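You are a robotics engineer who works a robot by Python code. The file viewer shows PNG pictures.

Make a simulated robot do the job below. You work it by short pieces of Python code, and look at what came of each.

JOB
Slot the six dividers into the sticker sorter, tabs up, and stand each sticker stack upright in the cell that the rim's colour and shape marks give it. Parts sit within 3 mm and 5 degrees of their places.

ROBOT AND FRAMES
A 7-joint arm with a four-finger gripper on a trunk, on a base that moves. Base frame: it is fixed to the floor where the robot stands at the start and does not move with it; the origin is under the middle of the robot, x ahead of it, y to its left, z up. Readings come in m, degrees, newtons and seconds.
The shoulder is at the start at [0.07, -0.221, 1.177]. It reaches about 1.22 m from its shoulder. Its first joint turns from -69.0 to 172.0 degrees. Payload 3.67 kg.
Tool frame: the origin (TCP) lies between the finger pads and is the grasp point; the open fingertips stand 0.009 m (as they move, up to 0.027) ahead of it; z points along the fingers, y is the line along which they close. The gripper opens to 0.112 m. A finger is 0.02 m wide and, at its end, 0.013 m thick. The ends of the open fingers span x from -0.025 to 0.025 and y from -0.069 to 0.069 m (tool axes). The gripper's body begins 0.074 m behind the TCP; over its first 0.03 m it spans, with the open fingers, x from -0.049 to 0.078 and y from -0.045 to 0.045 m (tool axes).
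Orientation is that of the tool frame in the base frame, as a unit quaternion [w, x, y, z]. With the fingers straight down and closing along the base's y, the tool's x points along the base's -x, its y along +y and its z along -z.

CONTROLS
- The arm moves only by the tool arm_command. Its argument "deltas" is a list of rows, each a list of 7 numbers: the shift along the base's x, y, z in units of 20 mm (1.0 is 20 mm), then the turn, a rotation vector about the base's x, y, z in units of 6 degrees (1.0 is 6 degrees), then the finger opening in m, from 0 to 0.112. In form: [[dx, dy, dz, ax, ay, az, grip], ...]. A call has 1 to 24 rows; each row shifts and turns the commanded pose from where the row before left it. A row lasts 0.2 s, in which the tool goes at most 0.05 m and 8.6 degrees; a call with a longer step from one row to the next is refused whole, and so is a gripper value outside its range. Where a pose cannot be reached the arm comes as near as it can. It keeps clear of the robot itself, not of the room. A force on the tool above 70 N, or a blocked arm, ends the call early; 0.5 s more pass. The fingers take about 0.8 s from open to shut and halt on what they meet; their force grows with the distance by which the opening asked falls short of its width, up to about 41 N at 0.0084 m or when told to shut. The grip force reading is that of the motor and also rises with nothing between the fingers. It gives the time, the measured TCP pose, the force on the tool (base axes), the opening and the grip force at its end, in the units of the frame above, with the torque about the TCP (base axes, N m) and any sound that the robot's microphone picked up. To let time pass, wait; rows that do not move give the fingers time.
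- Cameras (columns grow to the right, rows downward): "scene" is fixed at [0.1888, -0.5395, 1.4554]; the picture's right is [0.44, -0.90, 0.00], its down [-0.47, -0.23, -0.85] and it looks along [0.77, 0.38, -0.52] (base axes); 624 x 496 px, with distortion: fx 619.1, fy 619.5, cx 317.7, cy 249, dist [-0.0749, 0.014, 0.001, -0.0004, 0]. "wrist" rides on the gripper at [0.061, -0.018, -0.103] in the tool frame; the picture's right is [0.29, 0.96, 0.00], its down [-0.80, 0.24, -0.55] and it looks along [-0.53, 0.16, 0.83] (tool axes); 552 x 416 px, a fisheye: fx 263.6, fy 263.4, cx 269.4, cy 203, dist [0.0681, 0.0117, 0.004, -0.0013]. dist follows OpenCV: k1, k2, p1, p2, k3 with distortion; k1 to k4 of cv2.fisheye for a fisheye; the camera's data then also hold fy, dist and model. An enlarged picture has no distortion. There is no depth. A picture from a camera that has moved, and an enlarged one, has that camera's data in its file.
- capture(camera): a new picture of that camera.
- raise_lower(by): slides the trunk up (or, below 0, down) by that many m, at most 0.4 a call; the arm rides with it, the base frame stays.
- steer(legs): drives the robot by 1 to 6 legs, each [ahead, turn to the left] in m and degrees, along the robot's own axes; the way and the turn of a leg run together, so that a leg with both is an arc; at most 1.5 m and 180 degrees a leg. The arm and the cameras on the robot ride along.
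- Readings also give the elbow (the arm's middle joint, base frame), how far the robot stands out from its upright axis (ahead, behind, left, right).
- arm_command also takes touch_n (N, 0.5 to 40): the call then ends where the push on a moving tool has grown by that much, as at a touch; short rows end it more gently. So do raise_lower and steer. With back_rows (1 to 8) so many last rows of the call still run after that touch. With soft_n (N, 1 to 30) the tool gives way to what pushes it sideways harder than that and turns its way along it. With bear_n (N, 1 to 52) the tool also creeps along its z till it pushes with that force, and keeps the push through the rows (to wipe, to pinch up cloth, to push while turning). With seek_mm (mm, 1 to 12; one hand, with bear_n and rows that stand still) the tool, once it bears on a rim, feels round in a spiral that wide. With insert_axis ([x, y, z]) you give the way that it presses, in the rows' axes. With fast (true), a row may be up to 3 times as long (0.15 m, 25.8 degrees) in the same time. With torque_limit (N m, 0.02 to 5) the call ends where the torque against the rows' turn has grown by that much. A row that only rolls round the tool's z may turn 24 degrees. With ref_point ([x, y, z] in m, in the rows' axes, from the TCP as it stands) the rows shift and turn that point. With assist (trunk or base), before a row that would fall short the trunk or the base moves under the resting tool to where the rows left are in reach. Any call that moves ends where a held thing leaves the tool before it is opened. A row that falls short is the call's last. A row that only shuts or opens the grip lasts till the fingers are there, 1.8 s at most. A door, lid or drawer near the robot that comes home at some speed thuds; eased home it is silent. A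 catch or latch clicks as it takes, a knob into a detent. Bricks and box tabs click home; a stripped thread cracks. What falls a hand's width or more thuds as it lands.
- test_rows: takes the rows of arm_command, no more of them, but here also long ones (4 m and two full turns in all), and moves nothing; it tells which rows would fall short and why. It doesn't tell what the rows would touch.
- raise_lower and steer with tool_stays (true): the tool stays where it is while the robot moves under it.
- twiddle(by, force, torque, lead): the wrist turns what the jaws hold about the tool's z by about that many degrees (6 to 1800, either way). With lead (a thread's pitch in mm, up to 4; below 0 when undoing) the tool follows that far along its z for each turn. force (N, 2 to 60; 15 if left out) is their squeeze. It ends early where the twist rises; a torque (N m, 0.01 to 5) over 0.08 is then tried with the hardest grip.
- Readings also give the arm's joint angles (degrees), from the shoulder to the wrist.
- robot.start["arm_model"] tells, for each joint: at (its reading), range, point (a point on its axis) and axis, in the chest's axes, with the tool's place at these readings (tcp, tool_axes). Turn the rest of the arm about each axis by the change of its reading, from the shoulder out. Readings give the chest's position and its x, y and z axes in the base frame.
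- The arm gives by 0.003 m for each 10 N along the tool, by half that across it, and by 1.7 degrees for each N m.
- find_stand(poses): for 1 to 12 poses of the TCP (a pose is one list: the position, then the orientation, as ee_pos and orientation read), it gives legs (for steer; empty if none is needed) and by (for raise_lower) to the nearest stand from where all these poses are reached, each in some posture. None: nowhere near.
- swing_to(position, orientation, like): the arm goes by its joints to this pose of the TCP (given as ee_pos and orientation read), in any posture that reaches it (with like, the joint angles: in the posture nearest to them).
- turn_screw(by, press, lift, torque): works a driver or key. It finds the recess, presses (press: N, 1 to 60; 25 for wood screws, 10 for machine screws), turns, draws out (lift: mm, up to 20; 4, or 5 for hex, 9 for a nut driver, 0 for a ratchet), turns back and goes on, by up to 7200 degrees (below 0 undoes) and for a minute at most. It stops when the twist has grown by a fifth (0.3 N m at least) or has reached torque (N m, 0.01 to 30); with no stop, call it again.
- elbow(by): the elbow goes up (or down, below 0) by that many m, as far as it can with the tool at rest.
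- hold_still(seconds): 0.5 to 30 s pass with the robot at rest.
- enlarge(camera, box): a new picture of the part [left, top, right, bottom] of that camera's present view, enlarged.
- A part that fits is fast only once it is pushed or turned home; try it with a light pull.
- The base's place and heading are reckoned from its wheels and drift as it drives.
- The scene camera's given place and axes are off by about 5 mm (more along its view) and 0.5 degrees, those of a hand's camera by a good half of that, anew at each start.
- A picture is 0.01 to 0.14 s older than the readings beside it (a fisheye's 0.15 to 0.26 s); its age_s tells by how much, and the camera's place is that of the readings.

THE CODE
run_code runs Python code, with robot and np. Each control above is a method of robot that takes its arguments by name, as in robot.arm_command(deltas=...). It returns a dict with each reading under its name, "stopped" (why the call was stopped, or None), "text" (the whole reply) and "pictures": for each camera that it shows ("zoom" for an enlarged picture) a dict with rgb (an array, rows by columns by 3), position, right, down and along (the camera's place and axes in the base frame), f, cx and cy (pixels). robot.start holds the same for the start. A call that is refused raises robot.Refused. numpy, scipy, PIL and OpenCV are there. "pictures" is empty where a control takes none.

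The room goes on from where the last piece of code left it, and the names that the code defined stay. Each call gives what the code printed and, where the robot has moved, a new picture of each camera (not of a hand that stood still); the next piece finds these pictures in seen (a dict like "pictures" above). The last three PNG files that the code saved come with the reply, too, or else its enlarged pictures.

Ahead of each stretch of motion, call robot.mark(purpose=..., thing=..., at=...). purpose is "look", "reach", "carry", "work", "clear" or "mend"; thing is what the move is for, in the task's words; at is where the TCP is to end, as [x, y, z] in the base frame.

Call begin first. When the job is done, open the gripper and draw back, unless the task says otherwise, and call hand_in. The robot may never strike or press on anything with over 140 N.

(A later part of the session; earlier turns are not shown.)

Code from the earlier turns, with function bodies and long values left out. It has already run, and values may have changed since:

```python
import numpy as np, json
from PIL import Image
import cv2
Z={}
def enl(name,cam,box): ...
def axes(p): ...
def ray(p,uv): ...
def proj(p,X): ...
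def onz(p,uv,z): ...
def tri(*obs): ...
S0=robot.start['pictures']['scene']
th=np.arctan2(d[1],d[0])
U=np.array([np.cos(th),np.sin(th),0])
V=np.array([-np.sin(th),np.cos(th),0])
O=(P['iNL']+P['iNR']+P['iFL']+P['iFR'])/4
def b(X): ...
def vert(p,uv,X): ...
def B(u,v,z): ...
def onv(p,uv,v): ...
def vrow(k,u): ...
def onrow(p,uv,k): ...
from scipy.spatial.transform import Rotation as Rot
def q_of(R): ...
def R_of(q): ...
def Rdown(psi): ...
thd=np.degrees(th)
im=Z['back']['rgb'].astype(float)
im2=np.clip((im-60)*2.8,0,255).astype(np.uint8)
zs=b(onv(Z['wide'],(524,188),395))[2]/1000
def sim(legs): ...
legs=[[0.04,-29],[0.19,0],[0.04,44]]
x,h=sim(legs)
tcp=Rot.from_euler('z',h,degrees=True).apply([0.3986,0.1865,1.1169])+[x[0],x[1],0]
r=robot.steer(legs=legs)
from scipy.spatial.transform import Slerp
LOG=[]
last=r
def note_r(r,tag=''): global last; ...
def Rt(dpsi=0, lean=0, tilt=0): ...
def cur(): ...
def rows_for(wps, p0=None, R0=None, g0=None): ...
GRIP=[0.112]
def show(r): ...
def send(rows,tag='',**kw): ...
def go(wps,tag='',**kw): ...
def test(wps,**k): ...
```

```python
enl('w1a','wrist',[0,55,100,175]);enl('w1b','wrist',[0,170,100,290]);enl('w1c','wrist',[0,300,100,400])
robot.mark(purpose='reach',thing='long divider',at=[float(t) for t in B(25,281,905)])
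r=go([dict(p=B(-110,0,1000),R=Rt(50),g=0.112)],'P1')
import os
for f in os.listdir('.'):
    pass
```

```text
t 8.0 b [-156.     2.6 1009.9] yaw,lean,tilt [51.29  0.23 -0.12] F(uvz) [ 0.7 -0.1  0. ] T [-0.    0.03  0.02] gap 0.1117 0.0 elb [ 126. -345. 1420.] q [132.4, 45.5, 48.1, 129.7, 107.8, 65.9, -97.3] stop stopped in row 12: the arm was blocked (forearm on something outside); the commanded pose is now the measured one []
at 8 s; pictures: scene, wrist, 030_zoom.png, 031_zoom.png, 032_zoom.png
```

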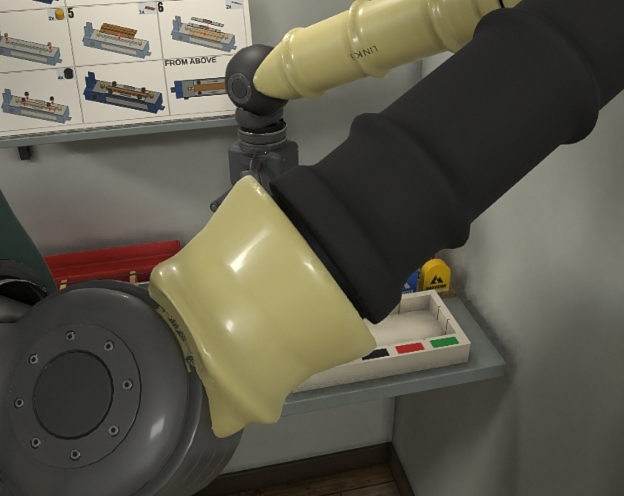

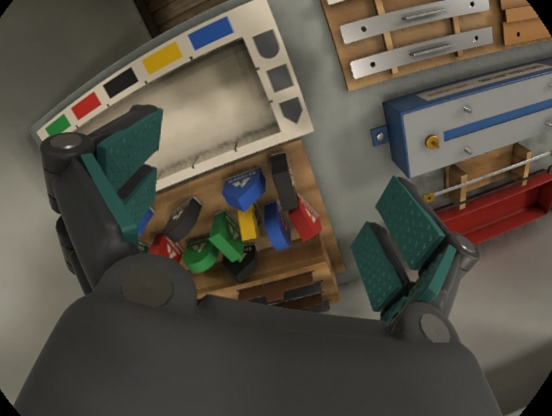

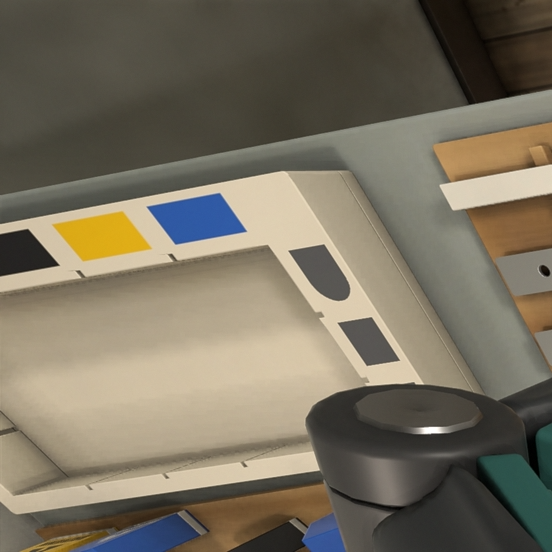

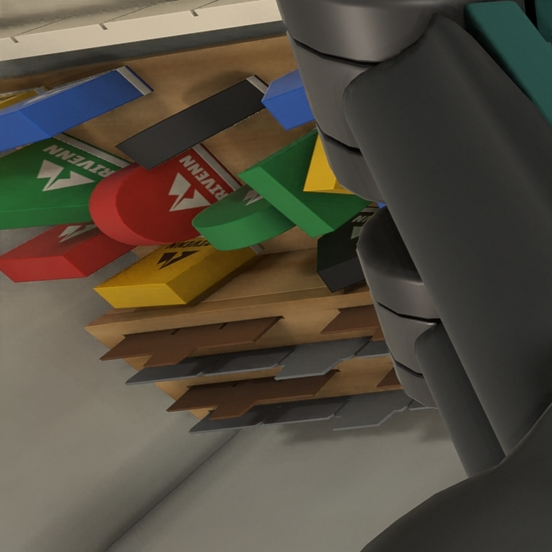

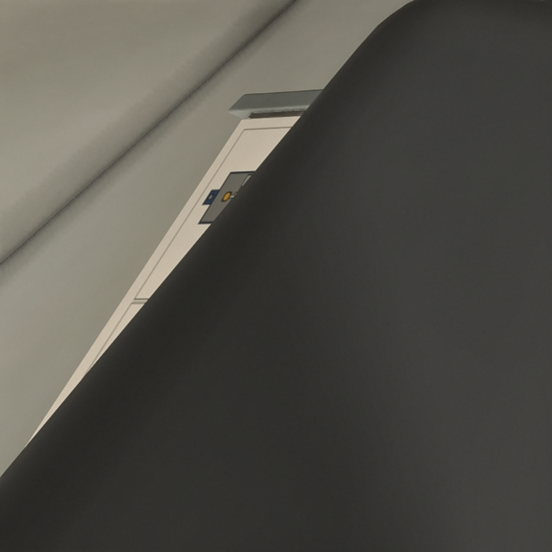

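```python
print(last['text'])
for uv in [(80,263),(110,303),(140,342),(107,258),(95,240),(2,122),(45,181)]: print('floor',uv,b(onz(Z['wfloor'],uv,0.0)))
for uv in [(443,0),(500,95)]: print('floor2',uv,b(onz(Z['w1a'],uv,0.0)))
enl('w2a','wrist',[20,0,200,140]);enl('s2','scene',[170,20,350,230]);enl('w2b','wrist',[150,0,330,180])
```

```text
time_s: 8.0
ee_pos: [0.8293, -0.1348, 1.0099]
orientation: [-0.002, -0.011, 1.0, 0.001]
ft_force: [0.4, -0.6, 0.0]
torque: [0.02, 0.02, 0.02]
finger_gap: 0.1117
gripper_force: 0.0
joint angles: [132.4, 45.5, 48.1, 129.7, 107.8, 65.9, -97.3]
elbow: [0.7441, -0.5746, 1.4204]
joints allow a turn about the tool's z of: [310.0, -70.0]
the forearm leant on something, up to 43 N
trunk travel left (down, up): [-0.625, 0.215]
robot x, y, heading: [0.2468, -0.1087, 14.4]
stands out: [0.615, 0.28, 0.3, 0.666]
chest position: [0.2472, -0.1089, 1.1764]
chest axes: [[0.9689, 0.2475, -0.0002], [-0.2475, 0.9689, -0.0007], [0.0, 0.0008, 1.0]]
stops so far: 1
stopped in row 12: the arm was blocked (forearm on something outside); the commanded pose is now the measured one
floor (80, 263) [ 173.7015 -507.567     0.    ]
floor (110, 303) [ 179.453  -375.7816    0.    ]
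floor (140, 342) [ 183.1805 -228.3145    0.    ]
floor (107, 258) [  78.0259 -482.1922    0.    ]
floor (95, 240) [  73.7357 -534.6868    0.    ]
floor (2, 122) [  87.1175 -835.2018    0.    ]
floor (45, 181) [  90.6421 -701.2318    0.    ]
floor2 (443, 0) [ 212.9989 -365.3148    0.    ]
floor2 (500, 95) [ 196.8076 -255.6944   -0.    ]
at 8 s; pictures: 035_zoom.png, 036_zoom.png, 037_zoom.png
```

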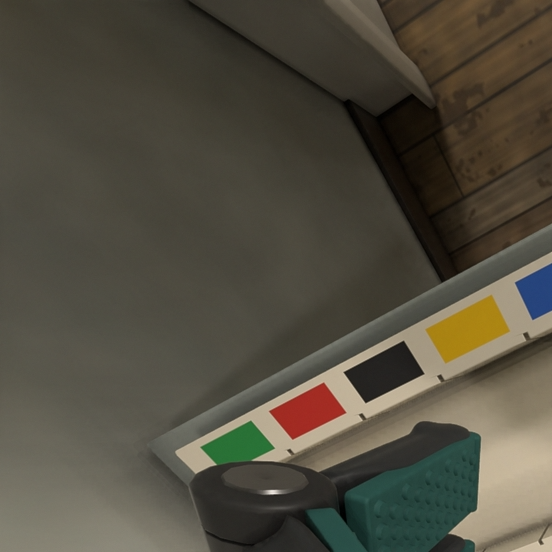

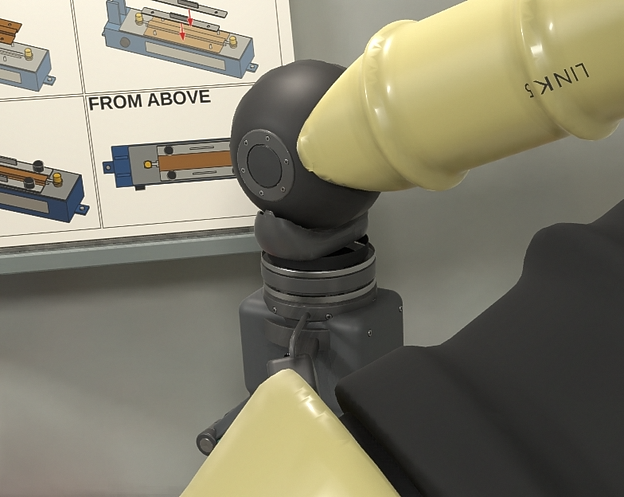

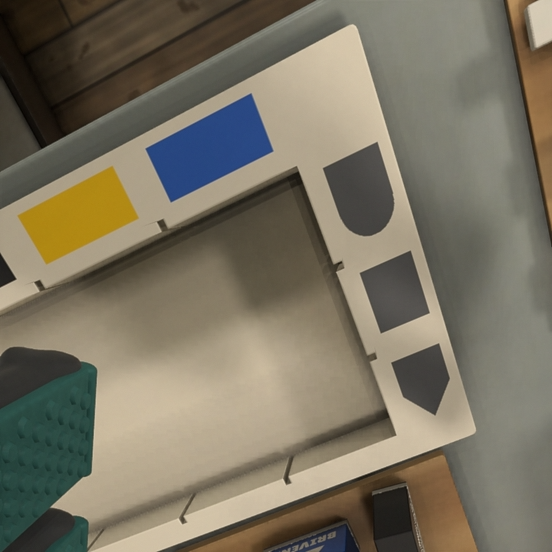

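```python
AM=robot.start['arm_model']; qa=np.array(AM['at']); PT=np.array(AM['point']); AX=np.array(AM['axis']); AX/=np.linalg.norm(AX,axis=1)[:,None]
TC=np.array(AM['tcp']); TA=np.array(AM['tool_axes']).T
def chest(r=None):
    r=r or last
    Rc=np.array(r['chest axes']).T; u,s,vt=np.linalg.svd(Rc); return np.array(r['chest position']),u@vt
def fk(q,ch=None):
    pc,Rc=ch or chest(); R=Rc.copy(); t=pc.copy(); pts=[];axs=[]
    for i in range(7):
        pi=R@PT[i]+t; ai=R@AX[i]; pts.append(pi); axs.append(ai)
        Ri=Rot.from_rotvec(ai*np.radians(q[i]-qa[i])).as_matrix()
        R=Ri@R; t=Ri@(t-pi)+pi
    return R@TC+t,R@TA,np.array(pts),np.array(axs)
def simrows(rows,q=None,W=None,ch=None):
    q=np.array(q if q is not None else last['joint angles'],float); p,R,_,_=fk(q,ch); out=[]
    W=np.ones(7) if W is None else W
    for row in rows:
        for k in range(2):
            p=p+np.array(row[:3])*0.01; R=Rot.from_rotvec(np.radians(np.array(row[3:6])*3)).as_matrix()@R
            for it in range(4):
                pp,RR,pts,axs=fk(q,ch)
                e=np.r_[p-pp,Rot.from_matrix(R@RR.T).as_rotvec()]
                J=np.vstack([np.cross(axs,pp-pts).T,axs.T])
                q=q+np.degrees(W*(J.T@np.linalg.solve((J*W)@J.T+1e-6*np.eye(6),e)))
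        out.append(q.copy())
    return np.array(out)
p,R,pts,_=fk(last['joint angles']);print(b(p),b(pts[3]),b(pts[5]),b(pts[1]))
r0=LOG[0][1]
rows=rows_for([dict(p=last['ee_pos'],R=R_of(last['orientation']))],np.array(r0['ee_pos']),R_of(r0['orientation']))
print(simrows(rows,r0['joint angles'])[-1],last['joint angles'])
```

```text
[-156.6715    1.2584 1011.1383] [ 126.7458 -341.4213 1417.7501] [-156.1241    1.2429 1232.6377] [-320.0461 -459.7653 1176.6493]
[132.3565  44.9028  47.713  129.4589 107.7893  65.4309 -97.0921] [132.4, 45.5, 48.1, 129.7, 107.8, 65.9, -97.3]
at 8 s; pictures: none, as the robot has not moved
```

```python
def raise_elbow(q,by):
    q=np.array(q,float); p0,R0,pts,_=fk(q); z0=pts[3][2]
    for it in range(600):
        pp,RR,pts,axs=fk(q)
        if (pts[3][2]-z0-by)*np.sign(by)>=0: break
        J=np.vstack([np.cross(axs,pp-pts).T,axs.T]); n=np.linalg.svd(J)[2][-1]
        dz=sum(np.cross(axs[i],pts[3]-pts[i])[2]*n[i] for i in range(3))
        e=np.r_[p0-pp,Rot.from_matrix(R0@RR.T).as_rotvec()]
        q=q+np.degrees(0.01*n*np.sign(dz*by)+np.linalg.pinv(J)@e)
    return q
def simw(wps,q=None,verbose=True):
    q=np.array(q if q is not None else last['joint angles'],float); mx=-1e9
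    for w in wps:
        p,R,_,_=fk(q); qs=simrows(rows_for([dict(w,step=0.05,astep=8)],p,R),q); q=qs[-1]
        E=np.array([b(fk(x)[2][3]) for x in qs]); mx=max(mx,E[:,0].max())
        if verbose: print(np.round(b(w['p'])),'elb',np.round(E[-1]),'q',np.round(q))
    return q,mx
seq=[dict(p=B(25,281,905),R=Rt(0)),dict(p=B(0,18,860)),dict(p=B(25,333,905)),dict(p=B(0,-18,860)),dict(p=B(110,306,910)),dict(p=B(86,0,860),R=Rt(90)),dict(p=B(-57,306,910),R=Rt(0,15)),dict(p=B(-86,0,860),R=Rt(90,15)),dict(p=B(180,210,870),R=Rt(0,-10)),dict(p=B(115,-37,870)),dict(p=B(-120,170,870),R=Rt(90)),dict(p=B(-115,-37,870),R=Rt(0)),dict(p=B(-120,170,870),R=Rt(-90)),dict(p=B(-115,-37,870),R=Rt(0))]
for by in (0.17,0.205):
    q=raise_elbow(last['joint angles'],by); print(by,np.round(q),np.round(b(fk(q)[2][3])))
    simw(seq,q)
```

```text
0.17 [ 152.   22.   21.  130.  131.   39. -116.] [ -43. -302. 1589.]
[ 25. 281. 905.] elb [ -31.  -99. 1417.] q [122.  13.  18.  79. 150.  49. -96.]
[  0.  18. 860.] elb [ -20. -197. 1512.] q [137.  18.   2. 117. 140.  23. -89.]
[ 25. 333. 905.] elb [ -42.  -69. 1382.] q [117.  10.  21.  69. 151.  54. -97.]
[ -0. -18. 860.] elb [ -19. -211. 1522.] q [138.  18.  -0. 121. 138.  20. -89.]
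[110. 306. 910.] elb [  -1.  -97. 1371.] q [ 117.   16.   20.   66.  150.   56. -103.]
[ 86.  -0. 860.] elb [ 121. -336. 1425.] q [ 135.   42.   13.  112.  113.   43. -168.]
[-57. 306. 910.] elb [ -16.  -95. 1390.] q [ 119.   15.   26.   76.  160.   54. -100.]
[-86.   0. 860.] elb [  52. -214. 1447.] q [ 129.   28.   23.  118.  121.   51. -154.]
[180. 210. 870.] elb [  17. -133. 1403.] q [121.  19.  10.  79. 140.  43. -97.]
[115. -37. 870.] elb [ -17. -217. 1525.] q [139.  18.  -9. 117. 129.  19. -86.]
[-120.  170.  870.] elb [  13. -147. 1428.] q [ 124.   21.   31.  105.  121.   43. -152.]
[-115.  -37.  870.] elb [-109. -169. 1554.] q [141.   7.   4. 132. 139.  12. -77.]
[-120.  170.  870.] elb [-210.  -67. 1501.] q [133.  -8.   4. 105. 185.  27. -21.]
[-115.  -37.  870.] elb [-109. -169. 1554.] q [141.   7.   4. 132. 139.  12. -77.]
0.205 [ 155.   12.   14.  130.  147.   32. -130.] [-121. -278. 1623.]
[ 25. 281. 905.] elb [ -86.  -72. 1435.] q [ 124.    5.    8.   79.  167.   46. -106.]
[  0.  18. 860.] elb [ -67. -163. 1523.] q [ 137.   11.   -2.  117.  161.   19. -107.]
[ 25. 333. 905.] elb [ -93.  -46. 1398.] q [ 119.    4.    9.   69.  167.   51. -106.]
[ -0. -18. 860.] elb [ -63. -177. 1531.] q [ 138.   12.   -4.  121.  160.   17. -107.]
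[110. 306. 910.] elb [ -46.  -70. 1388.] q [ 118.    9.    8.   66.  166.   54. -111.]
[ 86.  -0. 860.] elb [  73. -284. 1470.] q [ 136.   33.    5.  112.  126.   33. -177.]
[-57. 306. 910.] elb [ -63.  -73. 1414.] q [ 121.    8.   16.   76.  174.   52. -109.]
[-86.   0. 860.] elb [ -15. -175. 1489.] q [ 133.   18.   14.  118.  133.   42. -163.]
[180. 210. 870.] elb [ -40.  -91. 1417.] q [ 122.   10.   -1.   79.  160.   38. -110.]
[115. -37. 870.] elb [ -63. -173. 1528.] q [ 138.   11.  -14.  117.  154.   14. -108.]
[-120.  170.  870.] elb [ -39. -126. 1462.] q [ 128.   14.   23.  105.  132.   37. -160.]
[-115.  -37.  870.] elb [-145. -151. 1558.] q [141.   3.   1. 132. 163.  10. -99.]
[-120.  170.  870.] elb [-280.  -46. 1491.] q [133. -16.  -3. 105. 208.  30. -40.]
[-115.  -37.  870.] elb [-146. -150. 1558.] q [ 141.    3.    1.  132.  163.   10. -100.]
at 8 s; pictures: none, as the robot has not moved
```

```python
def ik_to(q,p,R,ch):
    pp,RR,_,_=fk(q,ch)
    return simrows(rows_for([dict(p=p,R=R,step=0.06,astep=12)],pp,RR),q,ch=ch)[-1]
RG=np.array(AM['range'])
def evalopt(dz,by,sgn):
    q=raise_elbow(last['joint angles'],by)
    pc,Rc=chest(); ch=(pc+[0,0,dz],Rc)
    q=ik_to(q,B(0,100,950),Rt(0),ch); out=[]
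    for p,R in [(B(25,333,905),Rt(0)),(B(0,-18,860),Rt(0)),(B(110,306,940),Rt(0)),(B(86,0,860),Rt(90*sgn)),(B(-86,0,860),Rt(90*sgn)),(B(-57,306,940),Rt(0,12)),(B(180,210,870),Rt(0,-12)),(B(115,-37,870),Rt(0,-12)),(B(-115,-37,870),Rt(0)),(B(-120,170,870),Rt(100*sgn)),(B(90,170,870),Rt(100*sgn))]:
        q2=ik_to(q,p,R,ch); out.append(np.r_[b(fk(q2,ch)[2][3]),q2])
    out=np.array(out); m=np.minimum(out[:,3:]-RG[:,0],RG[:,1]-out[:,3:]).min(0)
    print('dz',dz,'by',by,'sgn',sgn,'elb u',np.round([out[:,0].min(),out[:,0].max()]),'margins',np.round(m),'min q6',np.round(out[:,8].min()))
for dz in (0,-0.1,-0.2):
    for by in (0.10,0.15,0.19):
        for sgn in (1,-1): evalopt(dz,by,sgn)
```

```text
dz 0 by 0.1 sgn 1 elb u [-12. 157.] margins [ 30.  40. 106.  12.  22.  52.  -8.] min q6 24.0
dz 0 by 0.1 sgn -1 elb u [-138.   70.] margins [ 30.  24. 108.  12.   4.  52.  76.] min q6 15.0
dz 0 by 0.15 sgn 1 elb u [-93. 133.] margins [ 29.  32. 112.  12.  13.  55. -10.] min q6 14.0
dz 0 by 0.15 sgn -1 elb u [-200.   21.] margins [ 29.  17. 116.  12. -17.  55.  72.] min q6 13.0
dz 0 by 0.19 sgn 1 elb u [-132.  101.] margins [ 29.  28. 119.  12.  -0.  59. -14.] min q6 11.0
dz 0 by 0.19 sgn -1 elb u [-259.  -26.] margins [ 29.   9. 125.  12. -37.  59.  65.] min q6 11.0
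dz -0.1 by 0.1 sgn 1 elb u [ -3. 151.] margins [ 19.  40. 103.  11.  18.  46. -10.] min q6 38.0
dz -0.1 by 0.1 sgn -1 elb u [-154.   66.] margins [ 19.  25. 108.  11.   0.  46.  75.] min q6 26.0
dz -0.1 by 0.15 sgn 1 elb u [-73. 127.] margins [ 18.  36. 109.  11.   9.  49. -12.] min q6 28.0
dz -0.1 by 0.15 sgn -1 elb u [-222.   11.] margins [ 18.  17. 116.  11. -18.  49.  70.] min q6 23.0
dz -0.1 by 0.19 sgn 1 elb u [-137.   92.] margins [ 17.  30. 116.  11.  -3.  52. -16.] min q6 23.0
dz -0.1 by 0.19 sgn -1 elb u [-288.  -37.] margins [ 17.   9. 126.  11. -36.  52.  64.] min q6 23.0
dz -0.2 by 0.1 sgn 1 elb u [-18. 143.] margins [ 10.  40.  99.  13.  14.  38. -11.] min q6 51.0
dz -0.2 by 0.1 sgn -1 elb u [-173.   56.] margins [ 10.  26. 108.  13.  -3.  38.  73.] min q6 38.0
dz -0.2 by 0.15 sgn 1 elb u [-71. 117.] margins [  8.  35. 106.  13.   6.  41. -14.] min q6 42.0
dz -0.2 by 0.15 sgn -1 elb u [-245.   -0.] margins [  8.  17. 117.  13. -19.  41.  68.] min q6 35.0
dz -0.2 by 0.19 sgn 1 elb u [-149.   80.] margins [  6.  30. 113.  13.  -5.  44. -18.] min q6 37.0
dz -0.2 by 0.19 sgn -1 elb u [-315.  -48.] margins [  6.   8. 126.  13. -35.  44.  63.] min q6 36.0
at 8 s; pictures: none, as the robot has not moved
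```

```python
robot.mark(purpose='mend',thing='elbow clear of the wall',at=list(last['ee_pos']))
r=robot.elbow(by=0.12); note_r(r,'elbow'); show(r); print(r['text'])
enl('p1a','wrist',[180,0,320,140]);enl('p1b','wrist',[20,30,160,170]);enl('p1c','wrist',[190,140,340,290])
```

```text
t 9.3 b [-156.1    2.3 1010. ] yaw,lean,tilt [51.29  0.11 -0.23] F(uvz) [ 0.9 -0.3  0.2] T [-0.01 -0.02 -0.02] gap 0.1117 0.1 elb [  34. -326. 1538.] q [146.5, 31.6, 29.2, 129.7, 120.1, 48.5, -106.3] stop None []
time_s: 9.3
ee_pos: [0.8291, -0.1349, 1.01]
orientation: [-0.001, -0.011, 1.0, 0.002]
ft_force: [0.4, -0.9, 0.2]
torque: [-0.02, -0.01, -0.02]
finger_gap: 0.1117
gripper_force: 0.1
joint angles: [146.5, 31.6, 29.2, 129.7, 120.1, 48.5, -106.3]
elbow: [0.6995, -0.4911, 1.5379]
the forearm leant on something, up to 15 N
trunk travel left (down, up): [-0.625, 0.215]
robot x, y, heading: [0.2469, -0.1087, 14.4]
stands out: [0.621, 0.28, 0.3, 0.571]
chest position: [0.2471, -0.1093, 1.1762]
chest axes: [[0.9689, 0.2475, 0.0001], [-0.2475, 0.9689, -0.0004], [-0.0002, 0.0004, 1.0]]
stops so far: 1
at 9 s; pictures: scene, wrist, 039_zoom.png, 040_zoom.png, 041_zoom.png
```

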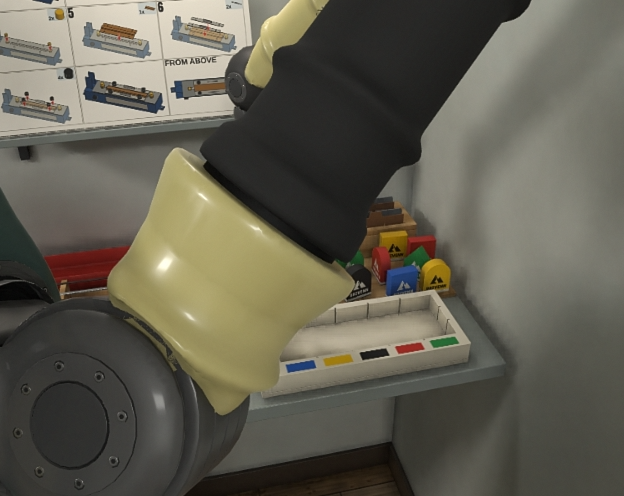

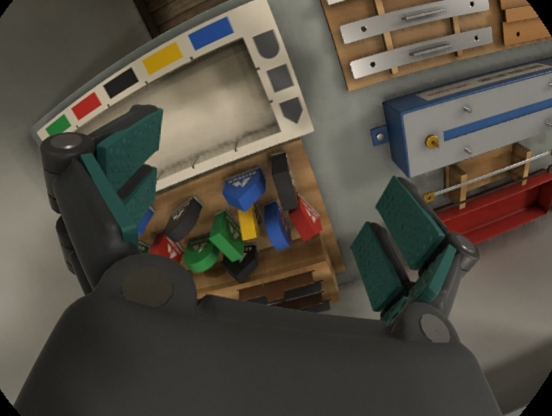

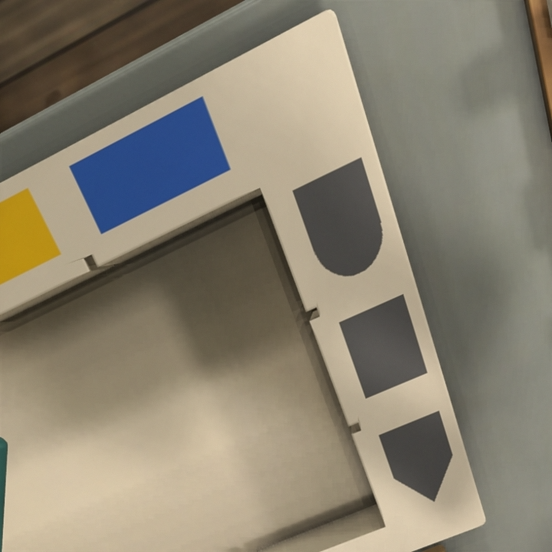

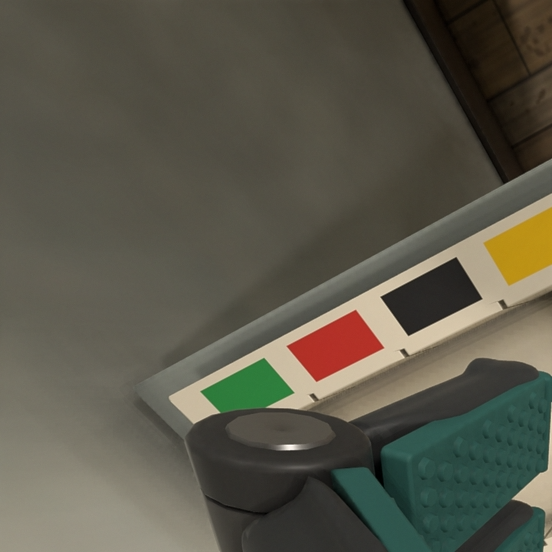

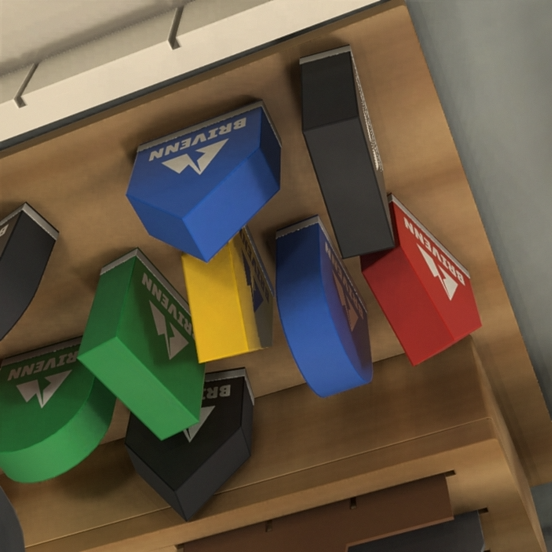

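```python
import time
def Bv(P):
    P=np.atleast_2d(np.array(P,float)); return O*np.array([1,1,0])+np.outer(P[:,0],U)/1000+np.outer(P[:,1],V)/1000+np.outer(P[:,2],[0,0,1])/1000
MB=np.array([U,V,[0,0,1]]).T  # bench->base
VIEWS={}
def snap(name,pts,T=120,cam='wrist'):
    raw=robot.capture(camera=cam)['pictures'][cam]; H,W=raw['rgb'].shape[:2]
    uv=proj(raw,Bv(pts)); ok=(uv[:,0]>0)&(uv[:,0]<W)&(uv[:,1]>0)&(uv[:,1]<H); uv=uv[ok]
    st=int(T*0.8); cells=sorted(set((int(x//st),int(y//st)) for x,y in uv)); tiles=[]
    for i,j in cells:
        l=int(np.clip(i*st-(T-st)//2,0,W-T)); t=int(np.clip(j*st-(T-st)//2,0,H-T))
        tiles.append(robot.enlarge(camera=cam,box=[l,t,l+T,t+T])['pictures']['zoom'])
    v=dict(name=name,raw=raw,tiles=tiles,r=last,Rn=MB.T@axes(raw),Cn=b(raw['position'])); v['R']=v['Rn'].copy(); v['C']=v['Cn'].copy()
    VIEWS[name]=v; return v
def grid(u0,u1,v0,v1,zs,n=15):
    return np.array([[u,v,z] for u in np.linspace(u0,u1,n) for v in np.linspace(v0,v1,n) for z in zs])
def ncam(v,P,R=None,C=None):
    c=(np.atleast_2d(P)-(v['C'] if C is None else C))@(v['R'] if R is None else R); return c[:,:2]/np.maximum(c[:,2:],1e-3)
def sample(v,n):
    # n: (...,2) normalised coords -> rgb
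    sh=n.shape[:-1]; n=n.reshape(-1,2); out=np.zeros((len(n),3),np.float32); best=np.zeros(len(n))
    from scipy.ndimage import map_coordinates
    for t in v['tiles']:
        H,W=t['rgb'].shape[:2]; x=t['cx']+t['f']*n[:,0]; y=t['cy']+t['f']*n[:,1]
        m=np.minimum(np.minimum(x,W-1-x),np.minimum(y,H-1-y)); s=np.where(m>3,np.minimum(m,40)*t['f']+m,0); k=s>best
        if k.any():
            for c in range(3): out[k,c]=map_coordinates(t['rgb'][:,:,c].astype(np.float32),[y[k],x[k]],order=1)
            best[k]=s[k]
    return out.reshape(*sh,3)
def ortho(v,u0,u1,v0,v1,z,res=0.3,gridmm=None,gain=1.0):
    uu,vv=np.meshgrid(np.arange(u0,u1,res),np.arange(v1,v0,-res))
    im=sample(v,ncam(v,np.c_[uu.ravel(),vv.ravel(),np.full(uu.size,z)]).reshape(*uu.shape,2))
    im=np.ascontiguousarray(np.clip(255*(im/255)**(1/gain),0,255).astype(np.uint8))
    if gridmm:
        for u in np.arange(np.ceil(u0/gridmm)*gridmm,u1,gridmm):
            x=int(round((u-u0)/res)); cv2.line(im,(x,0),(x,8),(0,255,255),1); cv2.putText(im,str(int(u)),(x+2,18),0,0.35,(0,255,255),1)
        for w in np.arange(np.ceil(v0/gridmm)*gridmm,v1,gridmm):
            y=int(round((v1-w)/res)); cv2.line(im,(0,y),(8,y),(0,255,255),1); cv2.putText(im,str(int(w)),(10,y+4),0,0.35,(0,255,255),1)
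    return im
def save(im,n): Image.fromarray(im).save(n+'.png')
t0=time.time()
v1=snap('P1',np.r_[grid(-190,170,-95,80,[831]),grid(-150,200,90,350,[800,880])]);print(len(v1['tiles']),time.time()-t0)
save(ortho(v1,-200,180,-110,90,831,0.3,20),'o1')
def scene_view(name,keys):
    v=dict(name=name,tiles=[Z[k] for k in keys],Rn=MB.T@axes(S0),Cn=b(S0['position'])); v['R']=v['Rn'].copy(); v['C']=v['Cn'].copy(); VIEWS[name]=v; return v
vs=scene_view('S',['boxL','boxR','sL','sM','sR','rackL','rackR','rackM','back'])
save(ortho(vs,-200,180,-110,90,831,0.3,20),'os')
```

```text
14 18.100960731506348
at 9 s; pictures: o1.png, os.png
```

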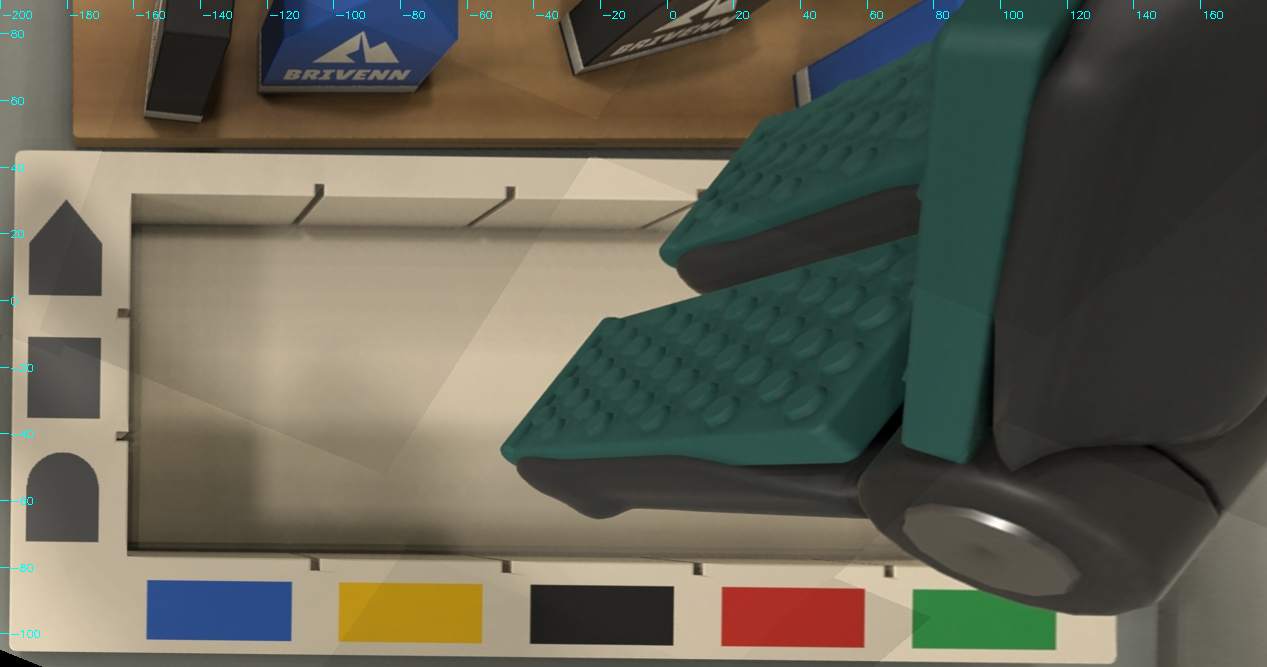

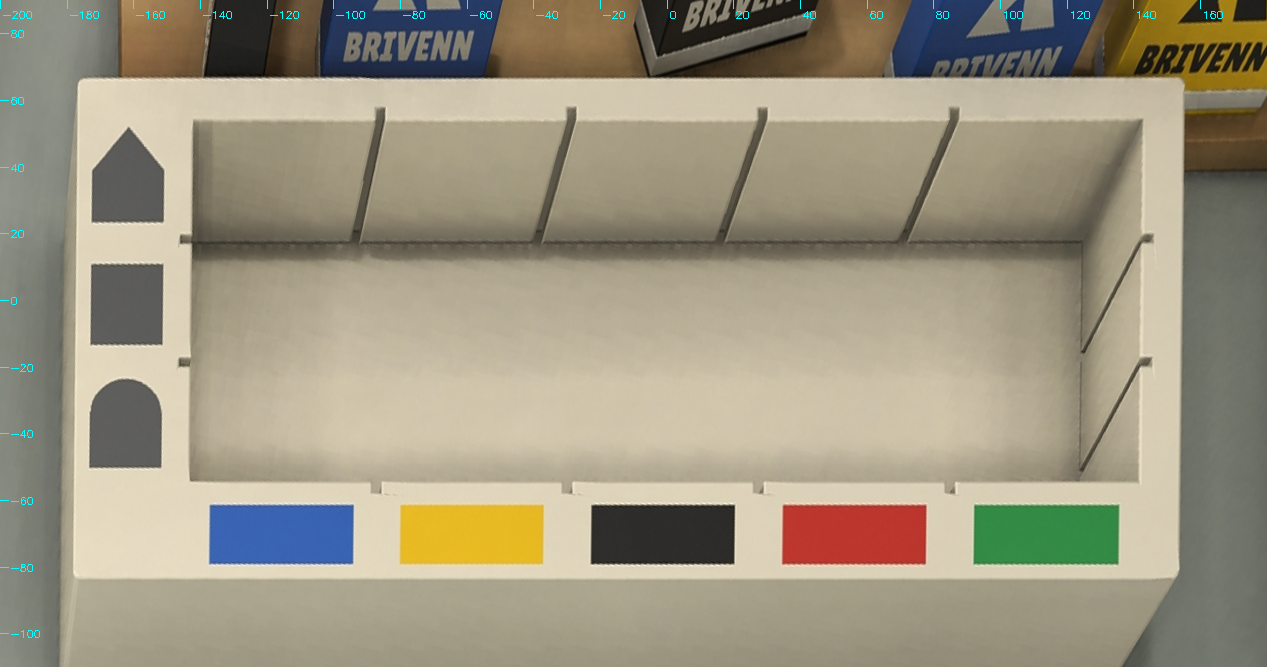

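```python
from scipy.optimize import least_squares
from scipy.ndimage import gaussian_filter1d
def edges(v,segs,rng=1.5,step=2.0,thr=10,R=None,C=None,trim=0.12):
    R=v['R'] if R is None else R; C=v['C'] if C is None else C
    ids=[];N0=[];NN=[];SC=[];TT=[];pol=[]
    for i,s in enumerate(segs):
        A,Bq=np.array(s[0],float),np.array(s[1],float); L=np.linalg.norm(Bq-A); m=max(2,int(L*(1-2*trim)/step))
        tr=min(trim,3/L) if L>10 else 0.25
        for t in np.linspace(tr,1-tr,m):
            P=A+t*(Bq-A); c=(P-C)@R
            if c[2]<20: continue
            n=c[:2]/c[2]; c2=(P+(Bq-A)/L*0.5-C)@R; d=c2[:2]/c2[2]-n
            if np.linalg.norm(d)<1e-5: continue
            dn=d/np.linalg.norm(d); ids.append(i);N0.append(n);NN.append([-dn[1],dn[0]]);SC.append(1/c[2]);TT.append(d);pol.append(s[2] if len(s)>2 else 0)
    if not ids: return np.zeros(0,int),np.zeros((0,2))
    ids=np.array(ids);N0=np.array(N0);NN=np.array(NN);SC=np.array(SC);TT=np.array(TT);pol=np.array(pol)
    h=0.08; xs=np.arange(-rng-0.5,rng+0.5+1e-6,h)
    pts=N0[:,None,None,:]+NN[:,None,None,:]*(xs[None,:,None,None]*SC[:,None,None,None])+TT[:,None,None,:]*np.array([-1,-.5,0,.5,1])[None,None,:,None]
    I=sample(v,pts); valid=(I.sum(-1)>0).all((1,2)); I=I.mean(2)
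    G=gaussian_filter1d(I,1.6,axis=1,order=1)/h
    mag=np.linalg.norm(G,axis=2)/np.sqrt(3); sg=G.sum(2)
    mag=np.where((pol[:,None]==0)|(np.sign(sg)==pol[:,None]),mag,0); mag[:,np.abs(xs)>rng]=0
    k=mag.argmax(1); k=np.clip(k,1,len(xs)-2); ar=np.arange(len(k)); a,m0,c=mag[ar,k-1],mag[ar,k],mag[ar,k+1]
    off=xs[k]+h*np.clip(0.5*(a-c)/np.minimum(a-2*m0+c,-1e-6),-1,1)
    ok=valid&(m0>thr)&(a>0)&(c>0)
    return ids[ok],(N0+NN*(off*SC)[:,None])[ok]
def eres(segs,ids,ns,R,C):
    A=np.array([s[0] for s in segs],float)[ids]-C; Bq=np.array([s[1] for s in segs],float)[ids]-C
    d=np.c_[ns,np.ones(len(ns))]@R.T; w=np.cross(d,Bq-A); w/=np.linalg.norm(w,axis=1)[:,None]
    return (A*w).sum(1)
def poly(P,pol): return [(P[i],P[(i+1)%len(P)],pol) for i in range(len(P))]
SM=dict(pu=57.3,pv=36.8,a=142.3,c=54.1,mw=21.6,m0=-79.0,m1=-61.3,s0=-172.7,s1=-151.3,sh=12.0,gw=1.45,gd=4.0,oL=-177.3,oR=154.2,oN=-82.7,oF=66.6,hb=23.8,ab=-49.8)
def sorter(m,z=831,grooves=True):
    S=[]
    def rect(u0,u1,v0,v1,pol): return poly([(u0,v0,z),(u1,v0,z),(u1,v1,z),(u0,v1,z)],pol)
    for k in range(-2,3): S+=rect(k*m['pu']-m['mw'],k*m['pu']+m['mw'],m['m0'],m['m1'],1)
    S+=rect(m['s0'],m['s1'],-m['sh'],m['sh'],1)
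    S+=[((m['s0'],m['hb'],z),(m['s1'],m['hb'],z),1),((m['s1'],m['hb'],z),(m['s1'],m['hb']+14,z),1),((m['s0'],m['hb']+14,z),(m['s0'],m['hb'],z),1)]
    S+=[((m['s0'],m['ab'],z),(m['s1'],m['ab'],z),1),((m['s1'],m['ab'],z),(m['s1'],m['ab']+14,z),1),((m['s0'],m['ab']+14,z),(m['s0'],m['ab'],z),1)]
    S+=rect(m['oL'],m['oR'],m['oN'],m['oF'],-1)
    S+=rect(-m['a'],m['a'],-m['c'],m['c'],1)
    if grooves:
        for k in (-1.5,-.5,.5,1.5):
            for sg in (-1,1):
                u=k*m['pu'];v0,v1=sorted([sg*m['c'],sg*(m['c']+m['gd'])]); q=rect(u-m['gw'],u+m['gw'],v0,v1,1); S+=[q[1],q[3],q[2] if sg>0 else q[0]]
        for k in (-.5,.5):
            for sg in (-1,1):
                w=k*m['pv'];u0,u1=sorted([sg*m['a'],sg*(m['a']+m['gd'])]); q=rect(u0,u1,w-m['gw'],w+m['gw'],1); S+=[q[0],q[2],q[1] if sg>0 else q[3]]
    return S
def upd(R,C,x): return Rot.from_rotvec(x[:3]/200).as_matrix()@R,C+x[3:6]
def pnp(v,segs,rngs=(3,1.5,0.8),prior=0.02,verbose=True,thr=25):
    for rg in rngs:
        ids,ns=edges(v,segs,rg,thr=thr); R0,C0=v['R'],v['C']
        f=lambda x: np.r_[eres(segs,ids,ns,*upd(R0,C0,x)),prior*x]
        s=least_squares(f,np.zeros(6),loss='cauchy',f_scale=max(0.08,rg/8)); v['R'],v['C']=upd(R0,C0,s.x)
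    e=s.fun[:-6]; v['obs']=(ids,ns)
    if verbose: print(v['name'],'n',len(e),'inl',(abs(e)<0.25).sum(),'med',np.round(np.median(abs(e)),3),'dC',np.round(v['C']-v['Cn'],2),'dR',np.round(np.degrees(Rot.from_matrix(v['R']@v['Rn'].T).as_rotvec()),3))
def draw(im,segs,u0,v1,res,col=(255,0,255)):
    for s in segs:
        cv2.line(im,tuple(int(round(16*x)) for x in ((s[0][0]-u0)/res,(v1-s[0][1])/res)),tuple(int(round(16*x)) for x in ((s[1][0]-u0)/res,(v1-s[1][1])/res)),col,1,cv2.LINE_AA,4)
    return im
Rz=Rot.from_euler('z',0.72,degrees=True).as_matrix()
v1['R']=Rz@v1['Rn']; v1['C']=Rz@(v1['Cn']-[-18.5,-23.7,0])
pnp(v1,sorter(SM)); pnp(vs,sorter(SM),(1.5,0.8))
save(draw(ortho(v1,-200,180,-110,90,831,0.3,20),sorter(SM),-200,90,0.3),'o1')
```

```text
P1 n 778 inl 718 med 0.084 dC [18.59 22.35 -1.48] dR [-0.009 -0.193  0.709]
S n 1014 inl 682 med 0.134 dC [12.26  0.48  7.9 ] dR [-0.354  0.486  0.54 ]
at 9 s; pictures: o1.png
```

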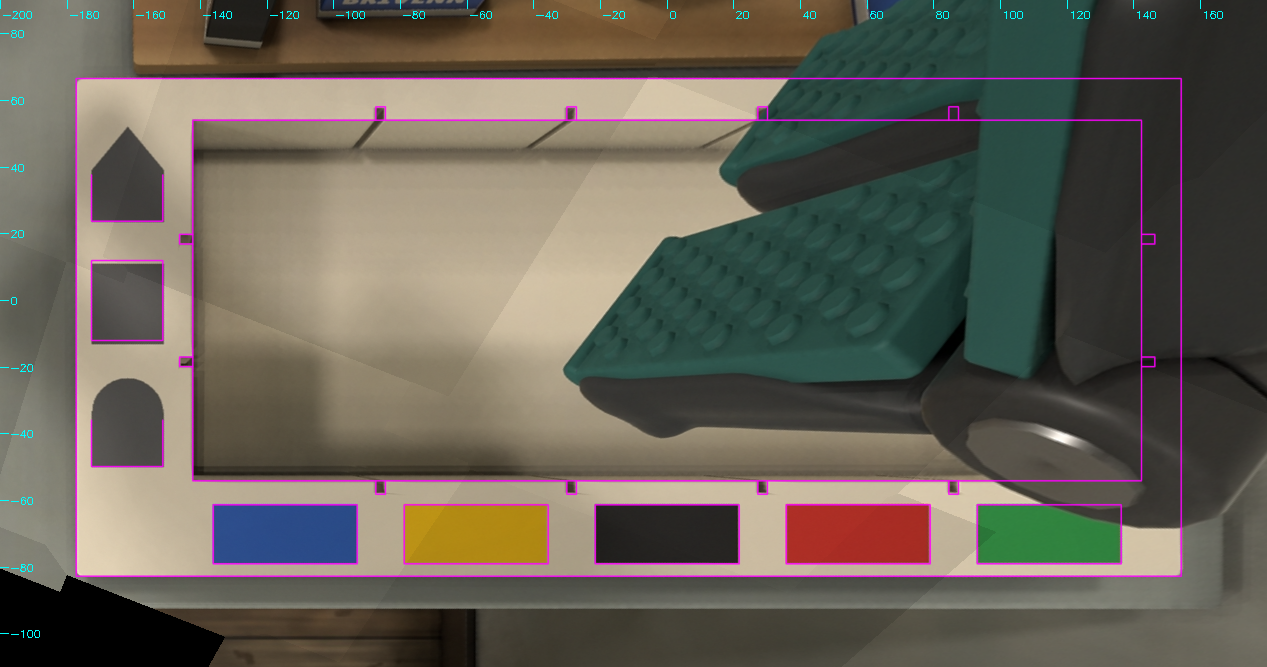

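```python
def reframe(du,dv,dth):
    global O,U,V,MB,th,thd
    O=B(du,dv,831); th=th+np.radians(dth); thd=np.degrees(th)
    U=np.array([np.cos(th),np.sin(th),0]);V=np.array([-np.sin(th),np.cos(th),0]);MB=np.array([U,V,[0,0,1]]).T
    for v in VIEWS.values():
        if 'raw' in v: v['Rn']=MB.T@axes(v['raw']); v['Cn']=b(v['raw']['position'])
reframe(-18.5,-23.7,-0.72)
def precheck(rows,verbose=False):
    qs=simrows(rows); E=np.array([b(fk(x)[2][3]) for x in qs]); m=np.minimum(qs-RG[:,0],RG[:,1]-qs).min(0)
    if verbose or E[:,0].max()>100 or m.min()<3: print('pred elbow max u',np.round(E[:,0].max()),'end',np.round(E[-1]),'margins',np.round(m))
    assert E[:,0].max()<112,'elbow near wall'
def go(wps,tag='',**kw):
    rows=rows_for(wps); assert len(rows)<=24,len(rows)
    precheck(rows); return send(rows,tag,**kw)
def show(r):
    p=np.array(r['ee_pos']); R=R_of(r['orientation']); e=Rot.from_matrix(Rt().T@R).as_euler('ZYX',degrees=True)
    F=np.array(r['ft_force']);Tq=np.array(r['torque'])
    extra=[l for l in r['text'].split('\n') if ':' not in l or any(w in l for w in ('sound','heard','lean','mean','left the','touch'))]
    print('t',r['time_s'],'b',np.round(b(p),1),'yaw,lean,tilt',np.round([-e[0],e[1],e[2]],2),'F',np.round([F@U,F@V,F[2]],1),'T',np.round([Tq@U,Tq@V,Tq[2]],2),'gap',r['finger_gap'],r['gripper_force'],'elb',np.round(b(r['elbow'])),'q',np.round(r['joint angles']).astype(int),'stop',r['stopped'],extra)
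show(last)
robot.mark(purpose='reach',thing='long divider',at=[float(t) for t in B(25,281,905)])
r=go([dict(p=B(-40,130,985),R=Rt(0),g=0.112,step=0.03)],'P2')
v2=snap('P2',np.r_[grid(-190,170,-95,80,[831]),grid(-150,220,90,400,[800,880])]);print(len(v2['tiles']))
```

```text
t 9.3 b [-137.9   24.3 1010. ] yaw,lean,tilt [52.01  0.11 -0.23] F [ 1.  -0.3  0.2] T [-0.   -0.02 -0.02] gap 0.1117 0.1 elb [  56. -301. 1538.] q [ 146   32   29  130  120   48 -106] stop None ['the forearm leant on something, up to 15 N']
t 11.1 b [-41.6 125.8 984.9] yaw,lean,tilt [-0.17  0.36  0.04] F [ 0.4 -0.   0.3] T [ 0.02 -0.   -0.01] gap 0.1117 0.1 elb [  32. -227. 1523.] q [140  25  22 112 132  46 -74] stop None []
22
at 11 s; pictures: scene, wrist, 079_zoom.png, 080_zoom.png, 081_zoom.png
```

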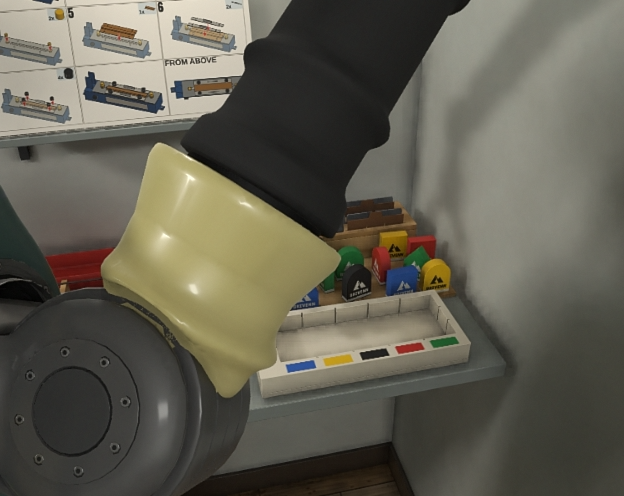

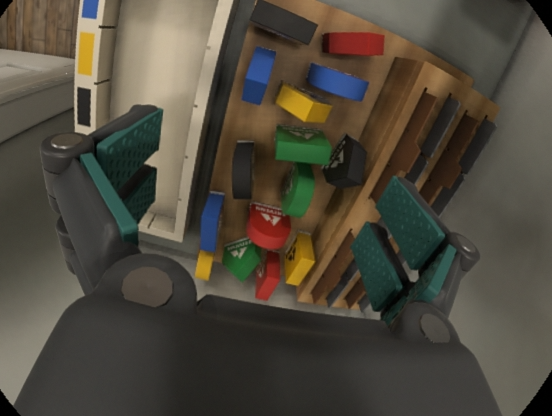

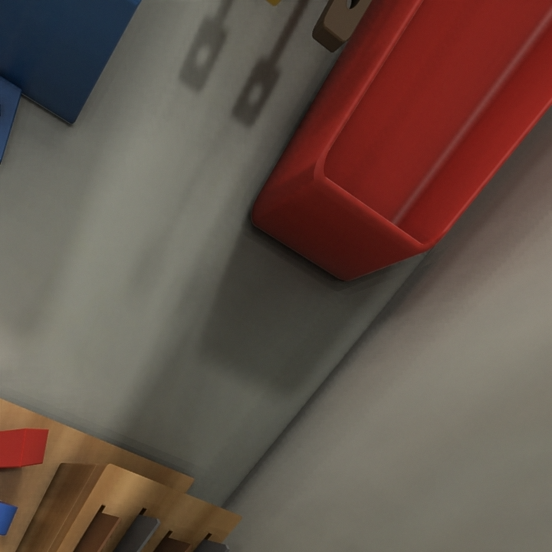

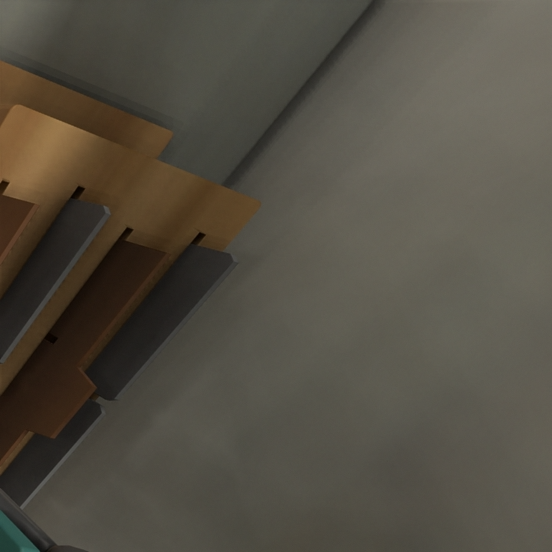

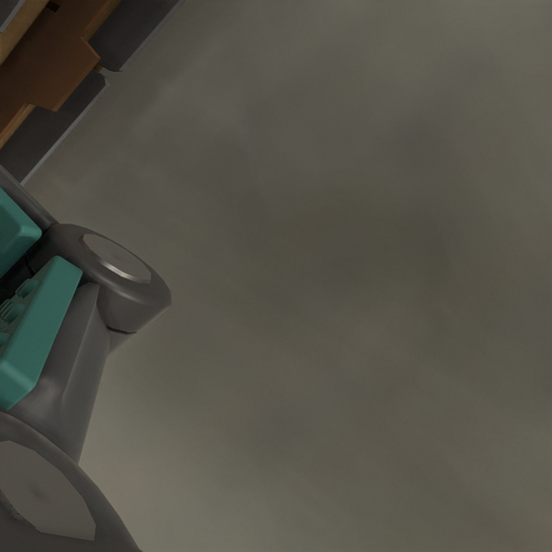

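```python
SM.pop('sh'); SM.update(sa=-13.0,sb=11.0)
def sorter(m,z=831,grooves=True):
    S=[]
    def rect(u0,u1,v0,v1,pol): return poly([(u0,v0,z),(u1,v0,z),(u1,v1,z),(u0,v1,z)],pol)
    for k in range(-2,3): S+=rect(k*m['pu']-m['mw'],k*m['pu']+m['mw'],m['m0'],m['m1'],1)
    S+=rect(m['s0'],m['s1'],m['sa'],m['sb'],1)
    S+=[((m['s0'],m['hb'],z),(m['s1'],m['hb'],z),1),((m['s1'],m['hb'],z),(m['s1'],m['hb']+14,z),1),((m['s0'],m['hb']+14,z),(m['s0'],m['hb'],z),1)]
    S+=[((m['s0'],m['ab'],z),(m['s1'],m['ab'],z),1),((m['s1'],m['ab'],z),(m['s1'],m['ab']+14,z),1),((m['s0'],m['ab']+14,z),(m['s0'],m['ab'],z),1)]
    S+=rect(m['oL'],m['oR'],m['oN'],m['oF'],-1)
    S+=rect(-m['a'],m['a'],-m['c'],m['c'],1)
    if grooves:
        for k in (-1.5,-.5,.5,1.5):
            for sg in (-1,1):
                u=k*m['pu'];v0,v1=sorted([sg*m['c'],sg*(m['c']+m['gd'])]); q=rect(u-m['gw'],u+m['gw'],v0,v1,1); S+=[q[1],q[3],q[2] if sg>0 else q[0]]
        for k in (-.5,.5):
            for sg in (-1,1):
                w=k*m['pv'];u0,u1=sorted([sg*m['a'],sg*(m['a']+m['gd'])]); q=rect(u0,u1,w-m['gw'],w+m['gw'],1); S+=[q[0],q[2],q[1] if sg>0 else q[3]]
    return S
pnp(v1,sorter(SM),(1,0.6)); pnp(v2,sorter(SM),(4,2,1,0.6)); pnp(vs,sorter(SM),(1,0.6))
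save(draw(ortho(v2,-200,180,-110,90,831,0.3,20),sorter(SM),-200,90,0.3),'o1')
save(ortho(v2,-280,260,60,440,793,0.45,20,1.3),'o2')
save(ortho(v2,-170,230,70,360,861,0.33,20,1.3),'o3')
```

```text
P1 n 789 inl 734 med 0.071 dC [-0.39  0.78 -1.51] dR [-0.02  -0.196 -0.009]
P2 n 689 inl 643 med 0.107 dC [-1.14  1.03 -1.99] dR [ 0.014 -0.376  0.967]
S n 1008 inl 693 med 0.134 dC [12.22  0.52  7.78] dR [-0.355  0.473  0.548]
at 11 s; pictures: o1.png, o2.png, o3.png
```

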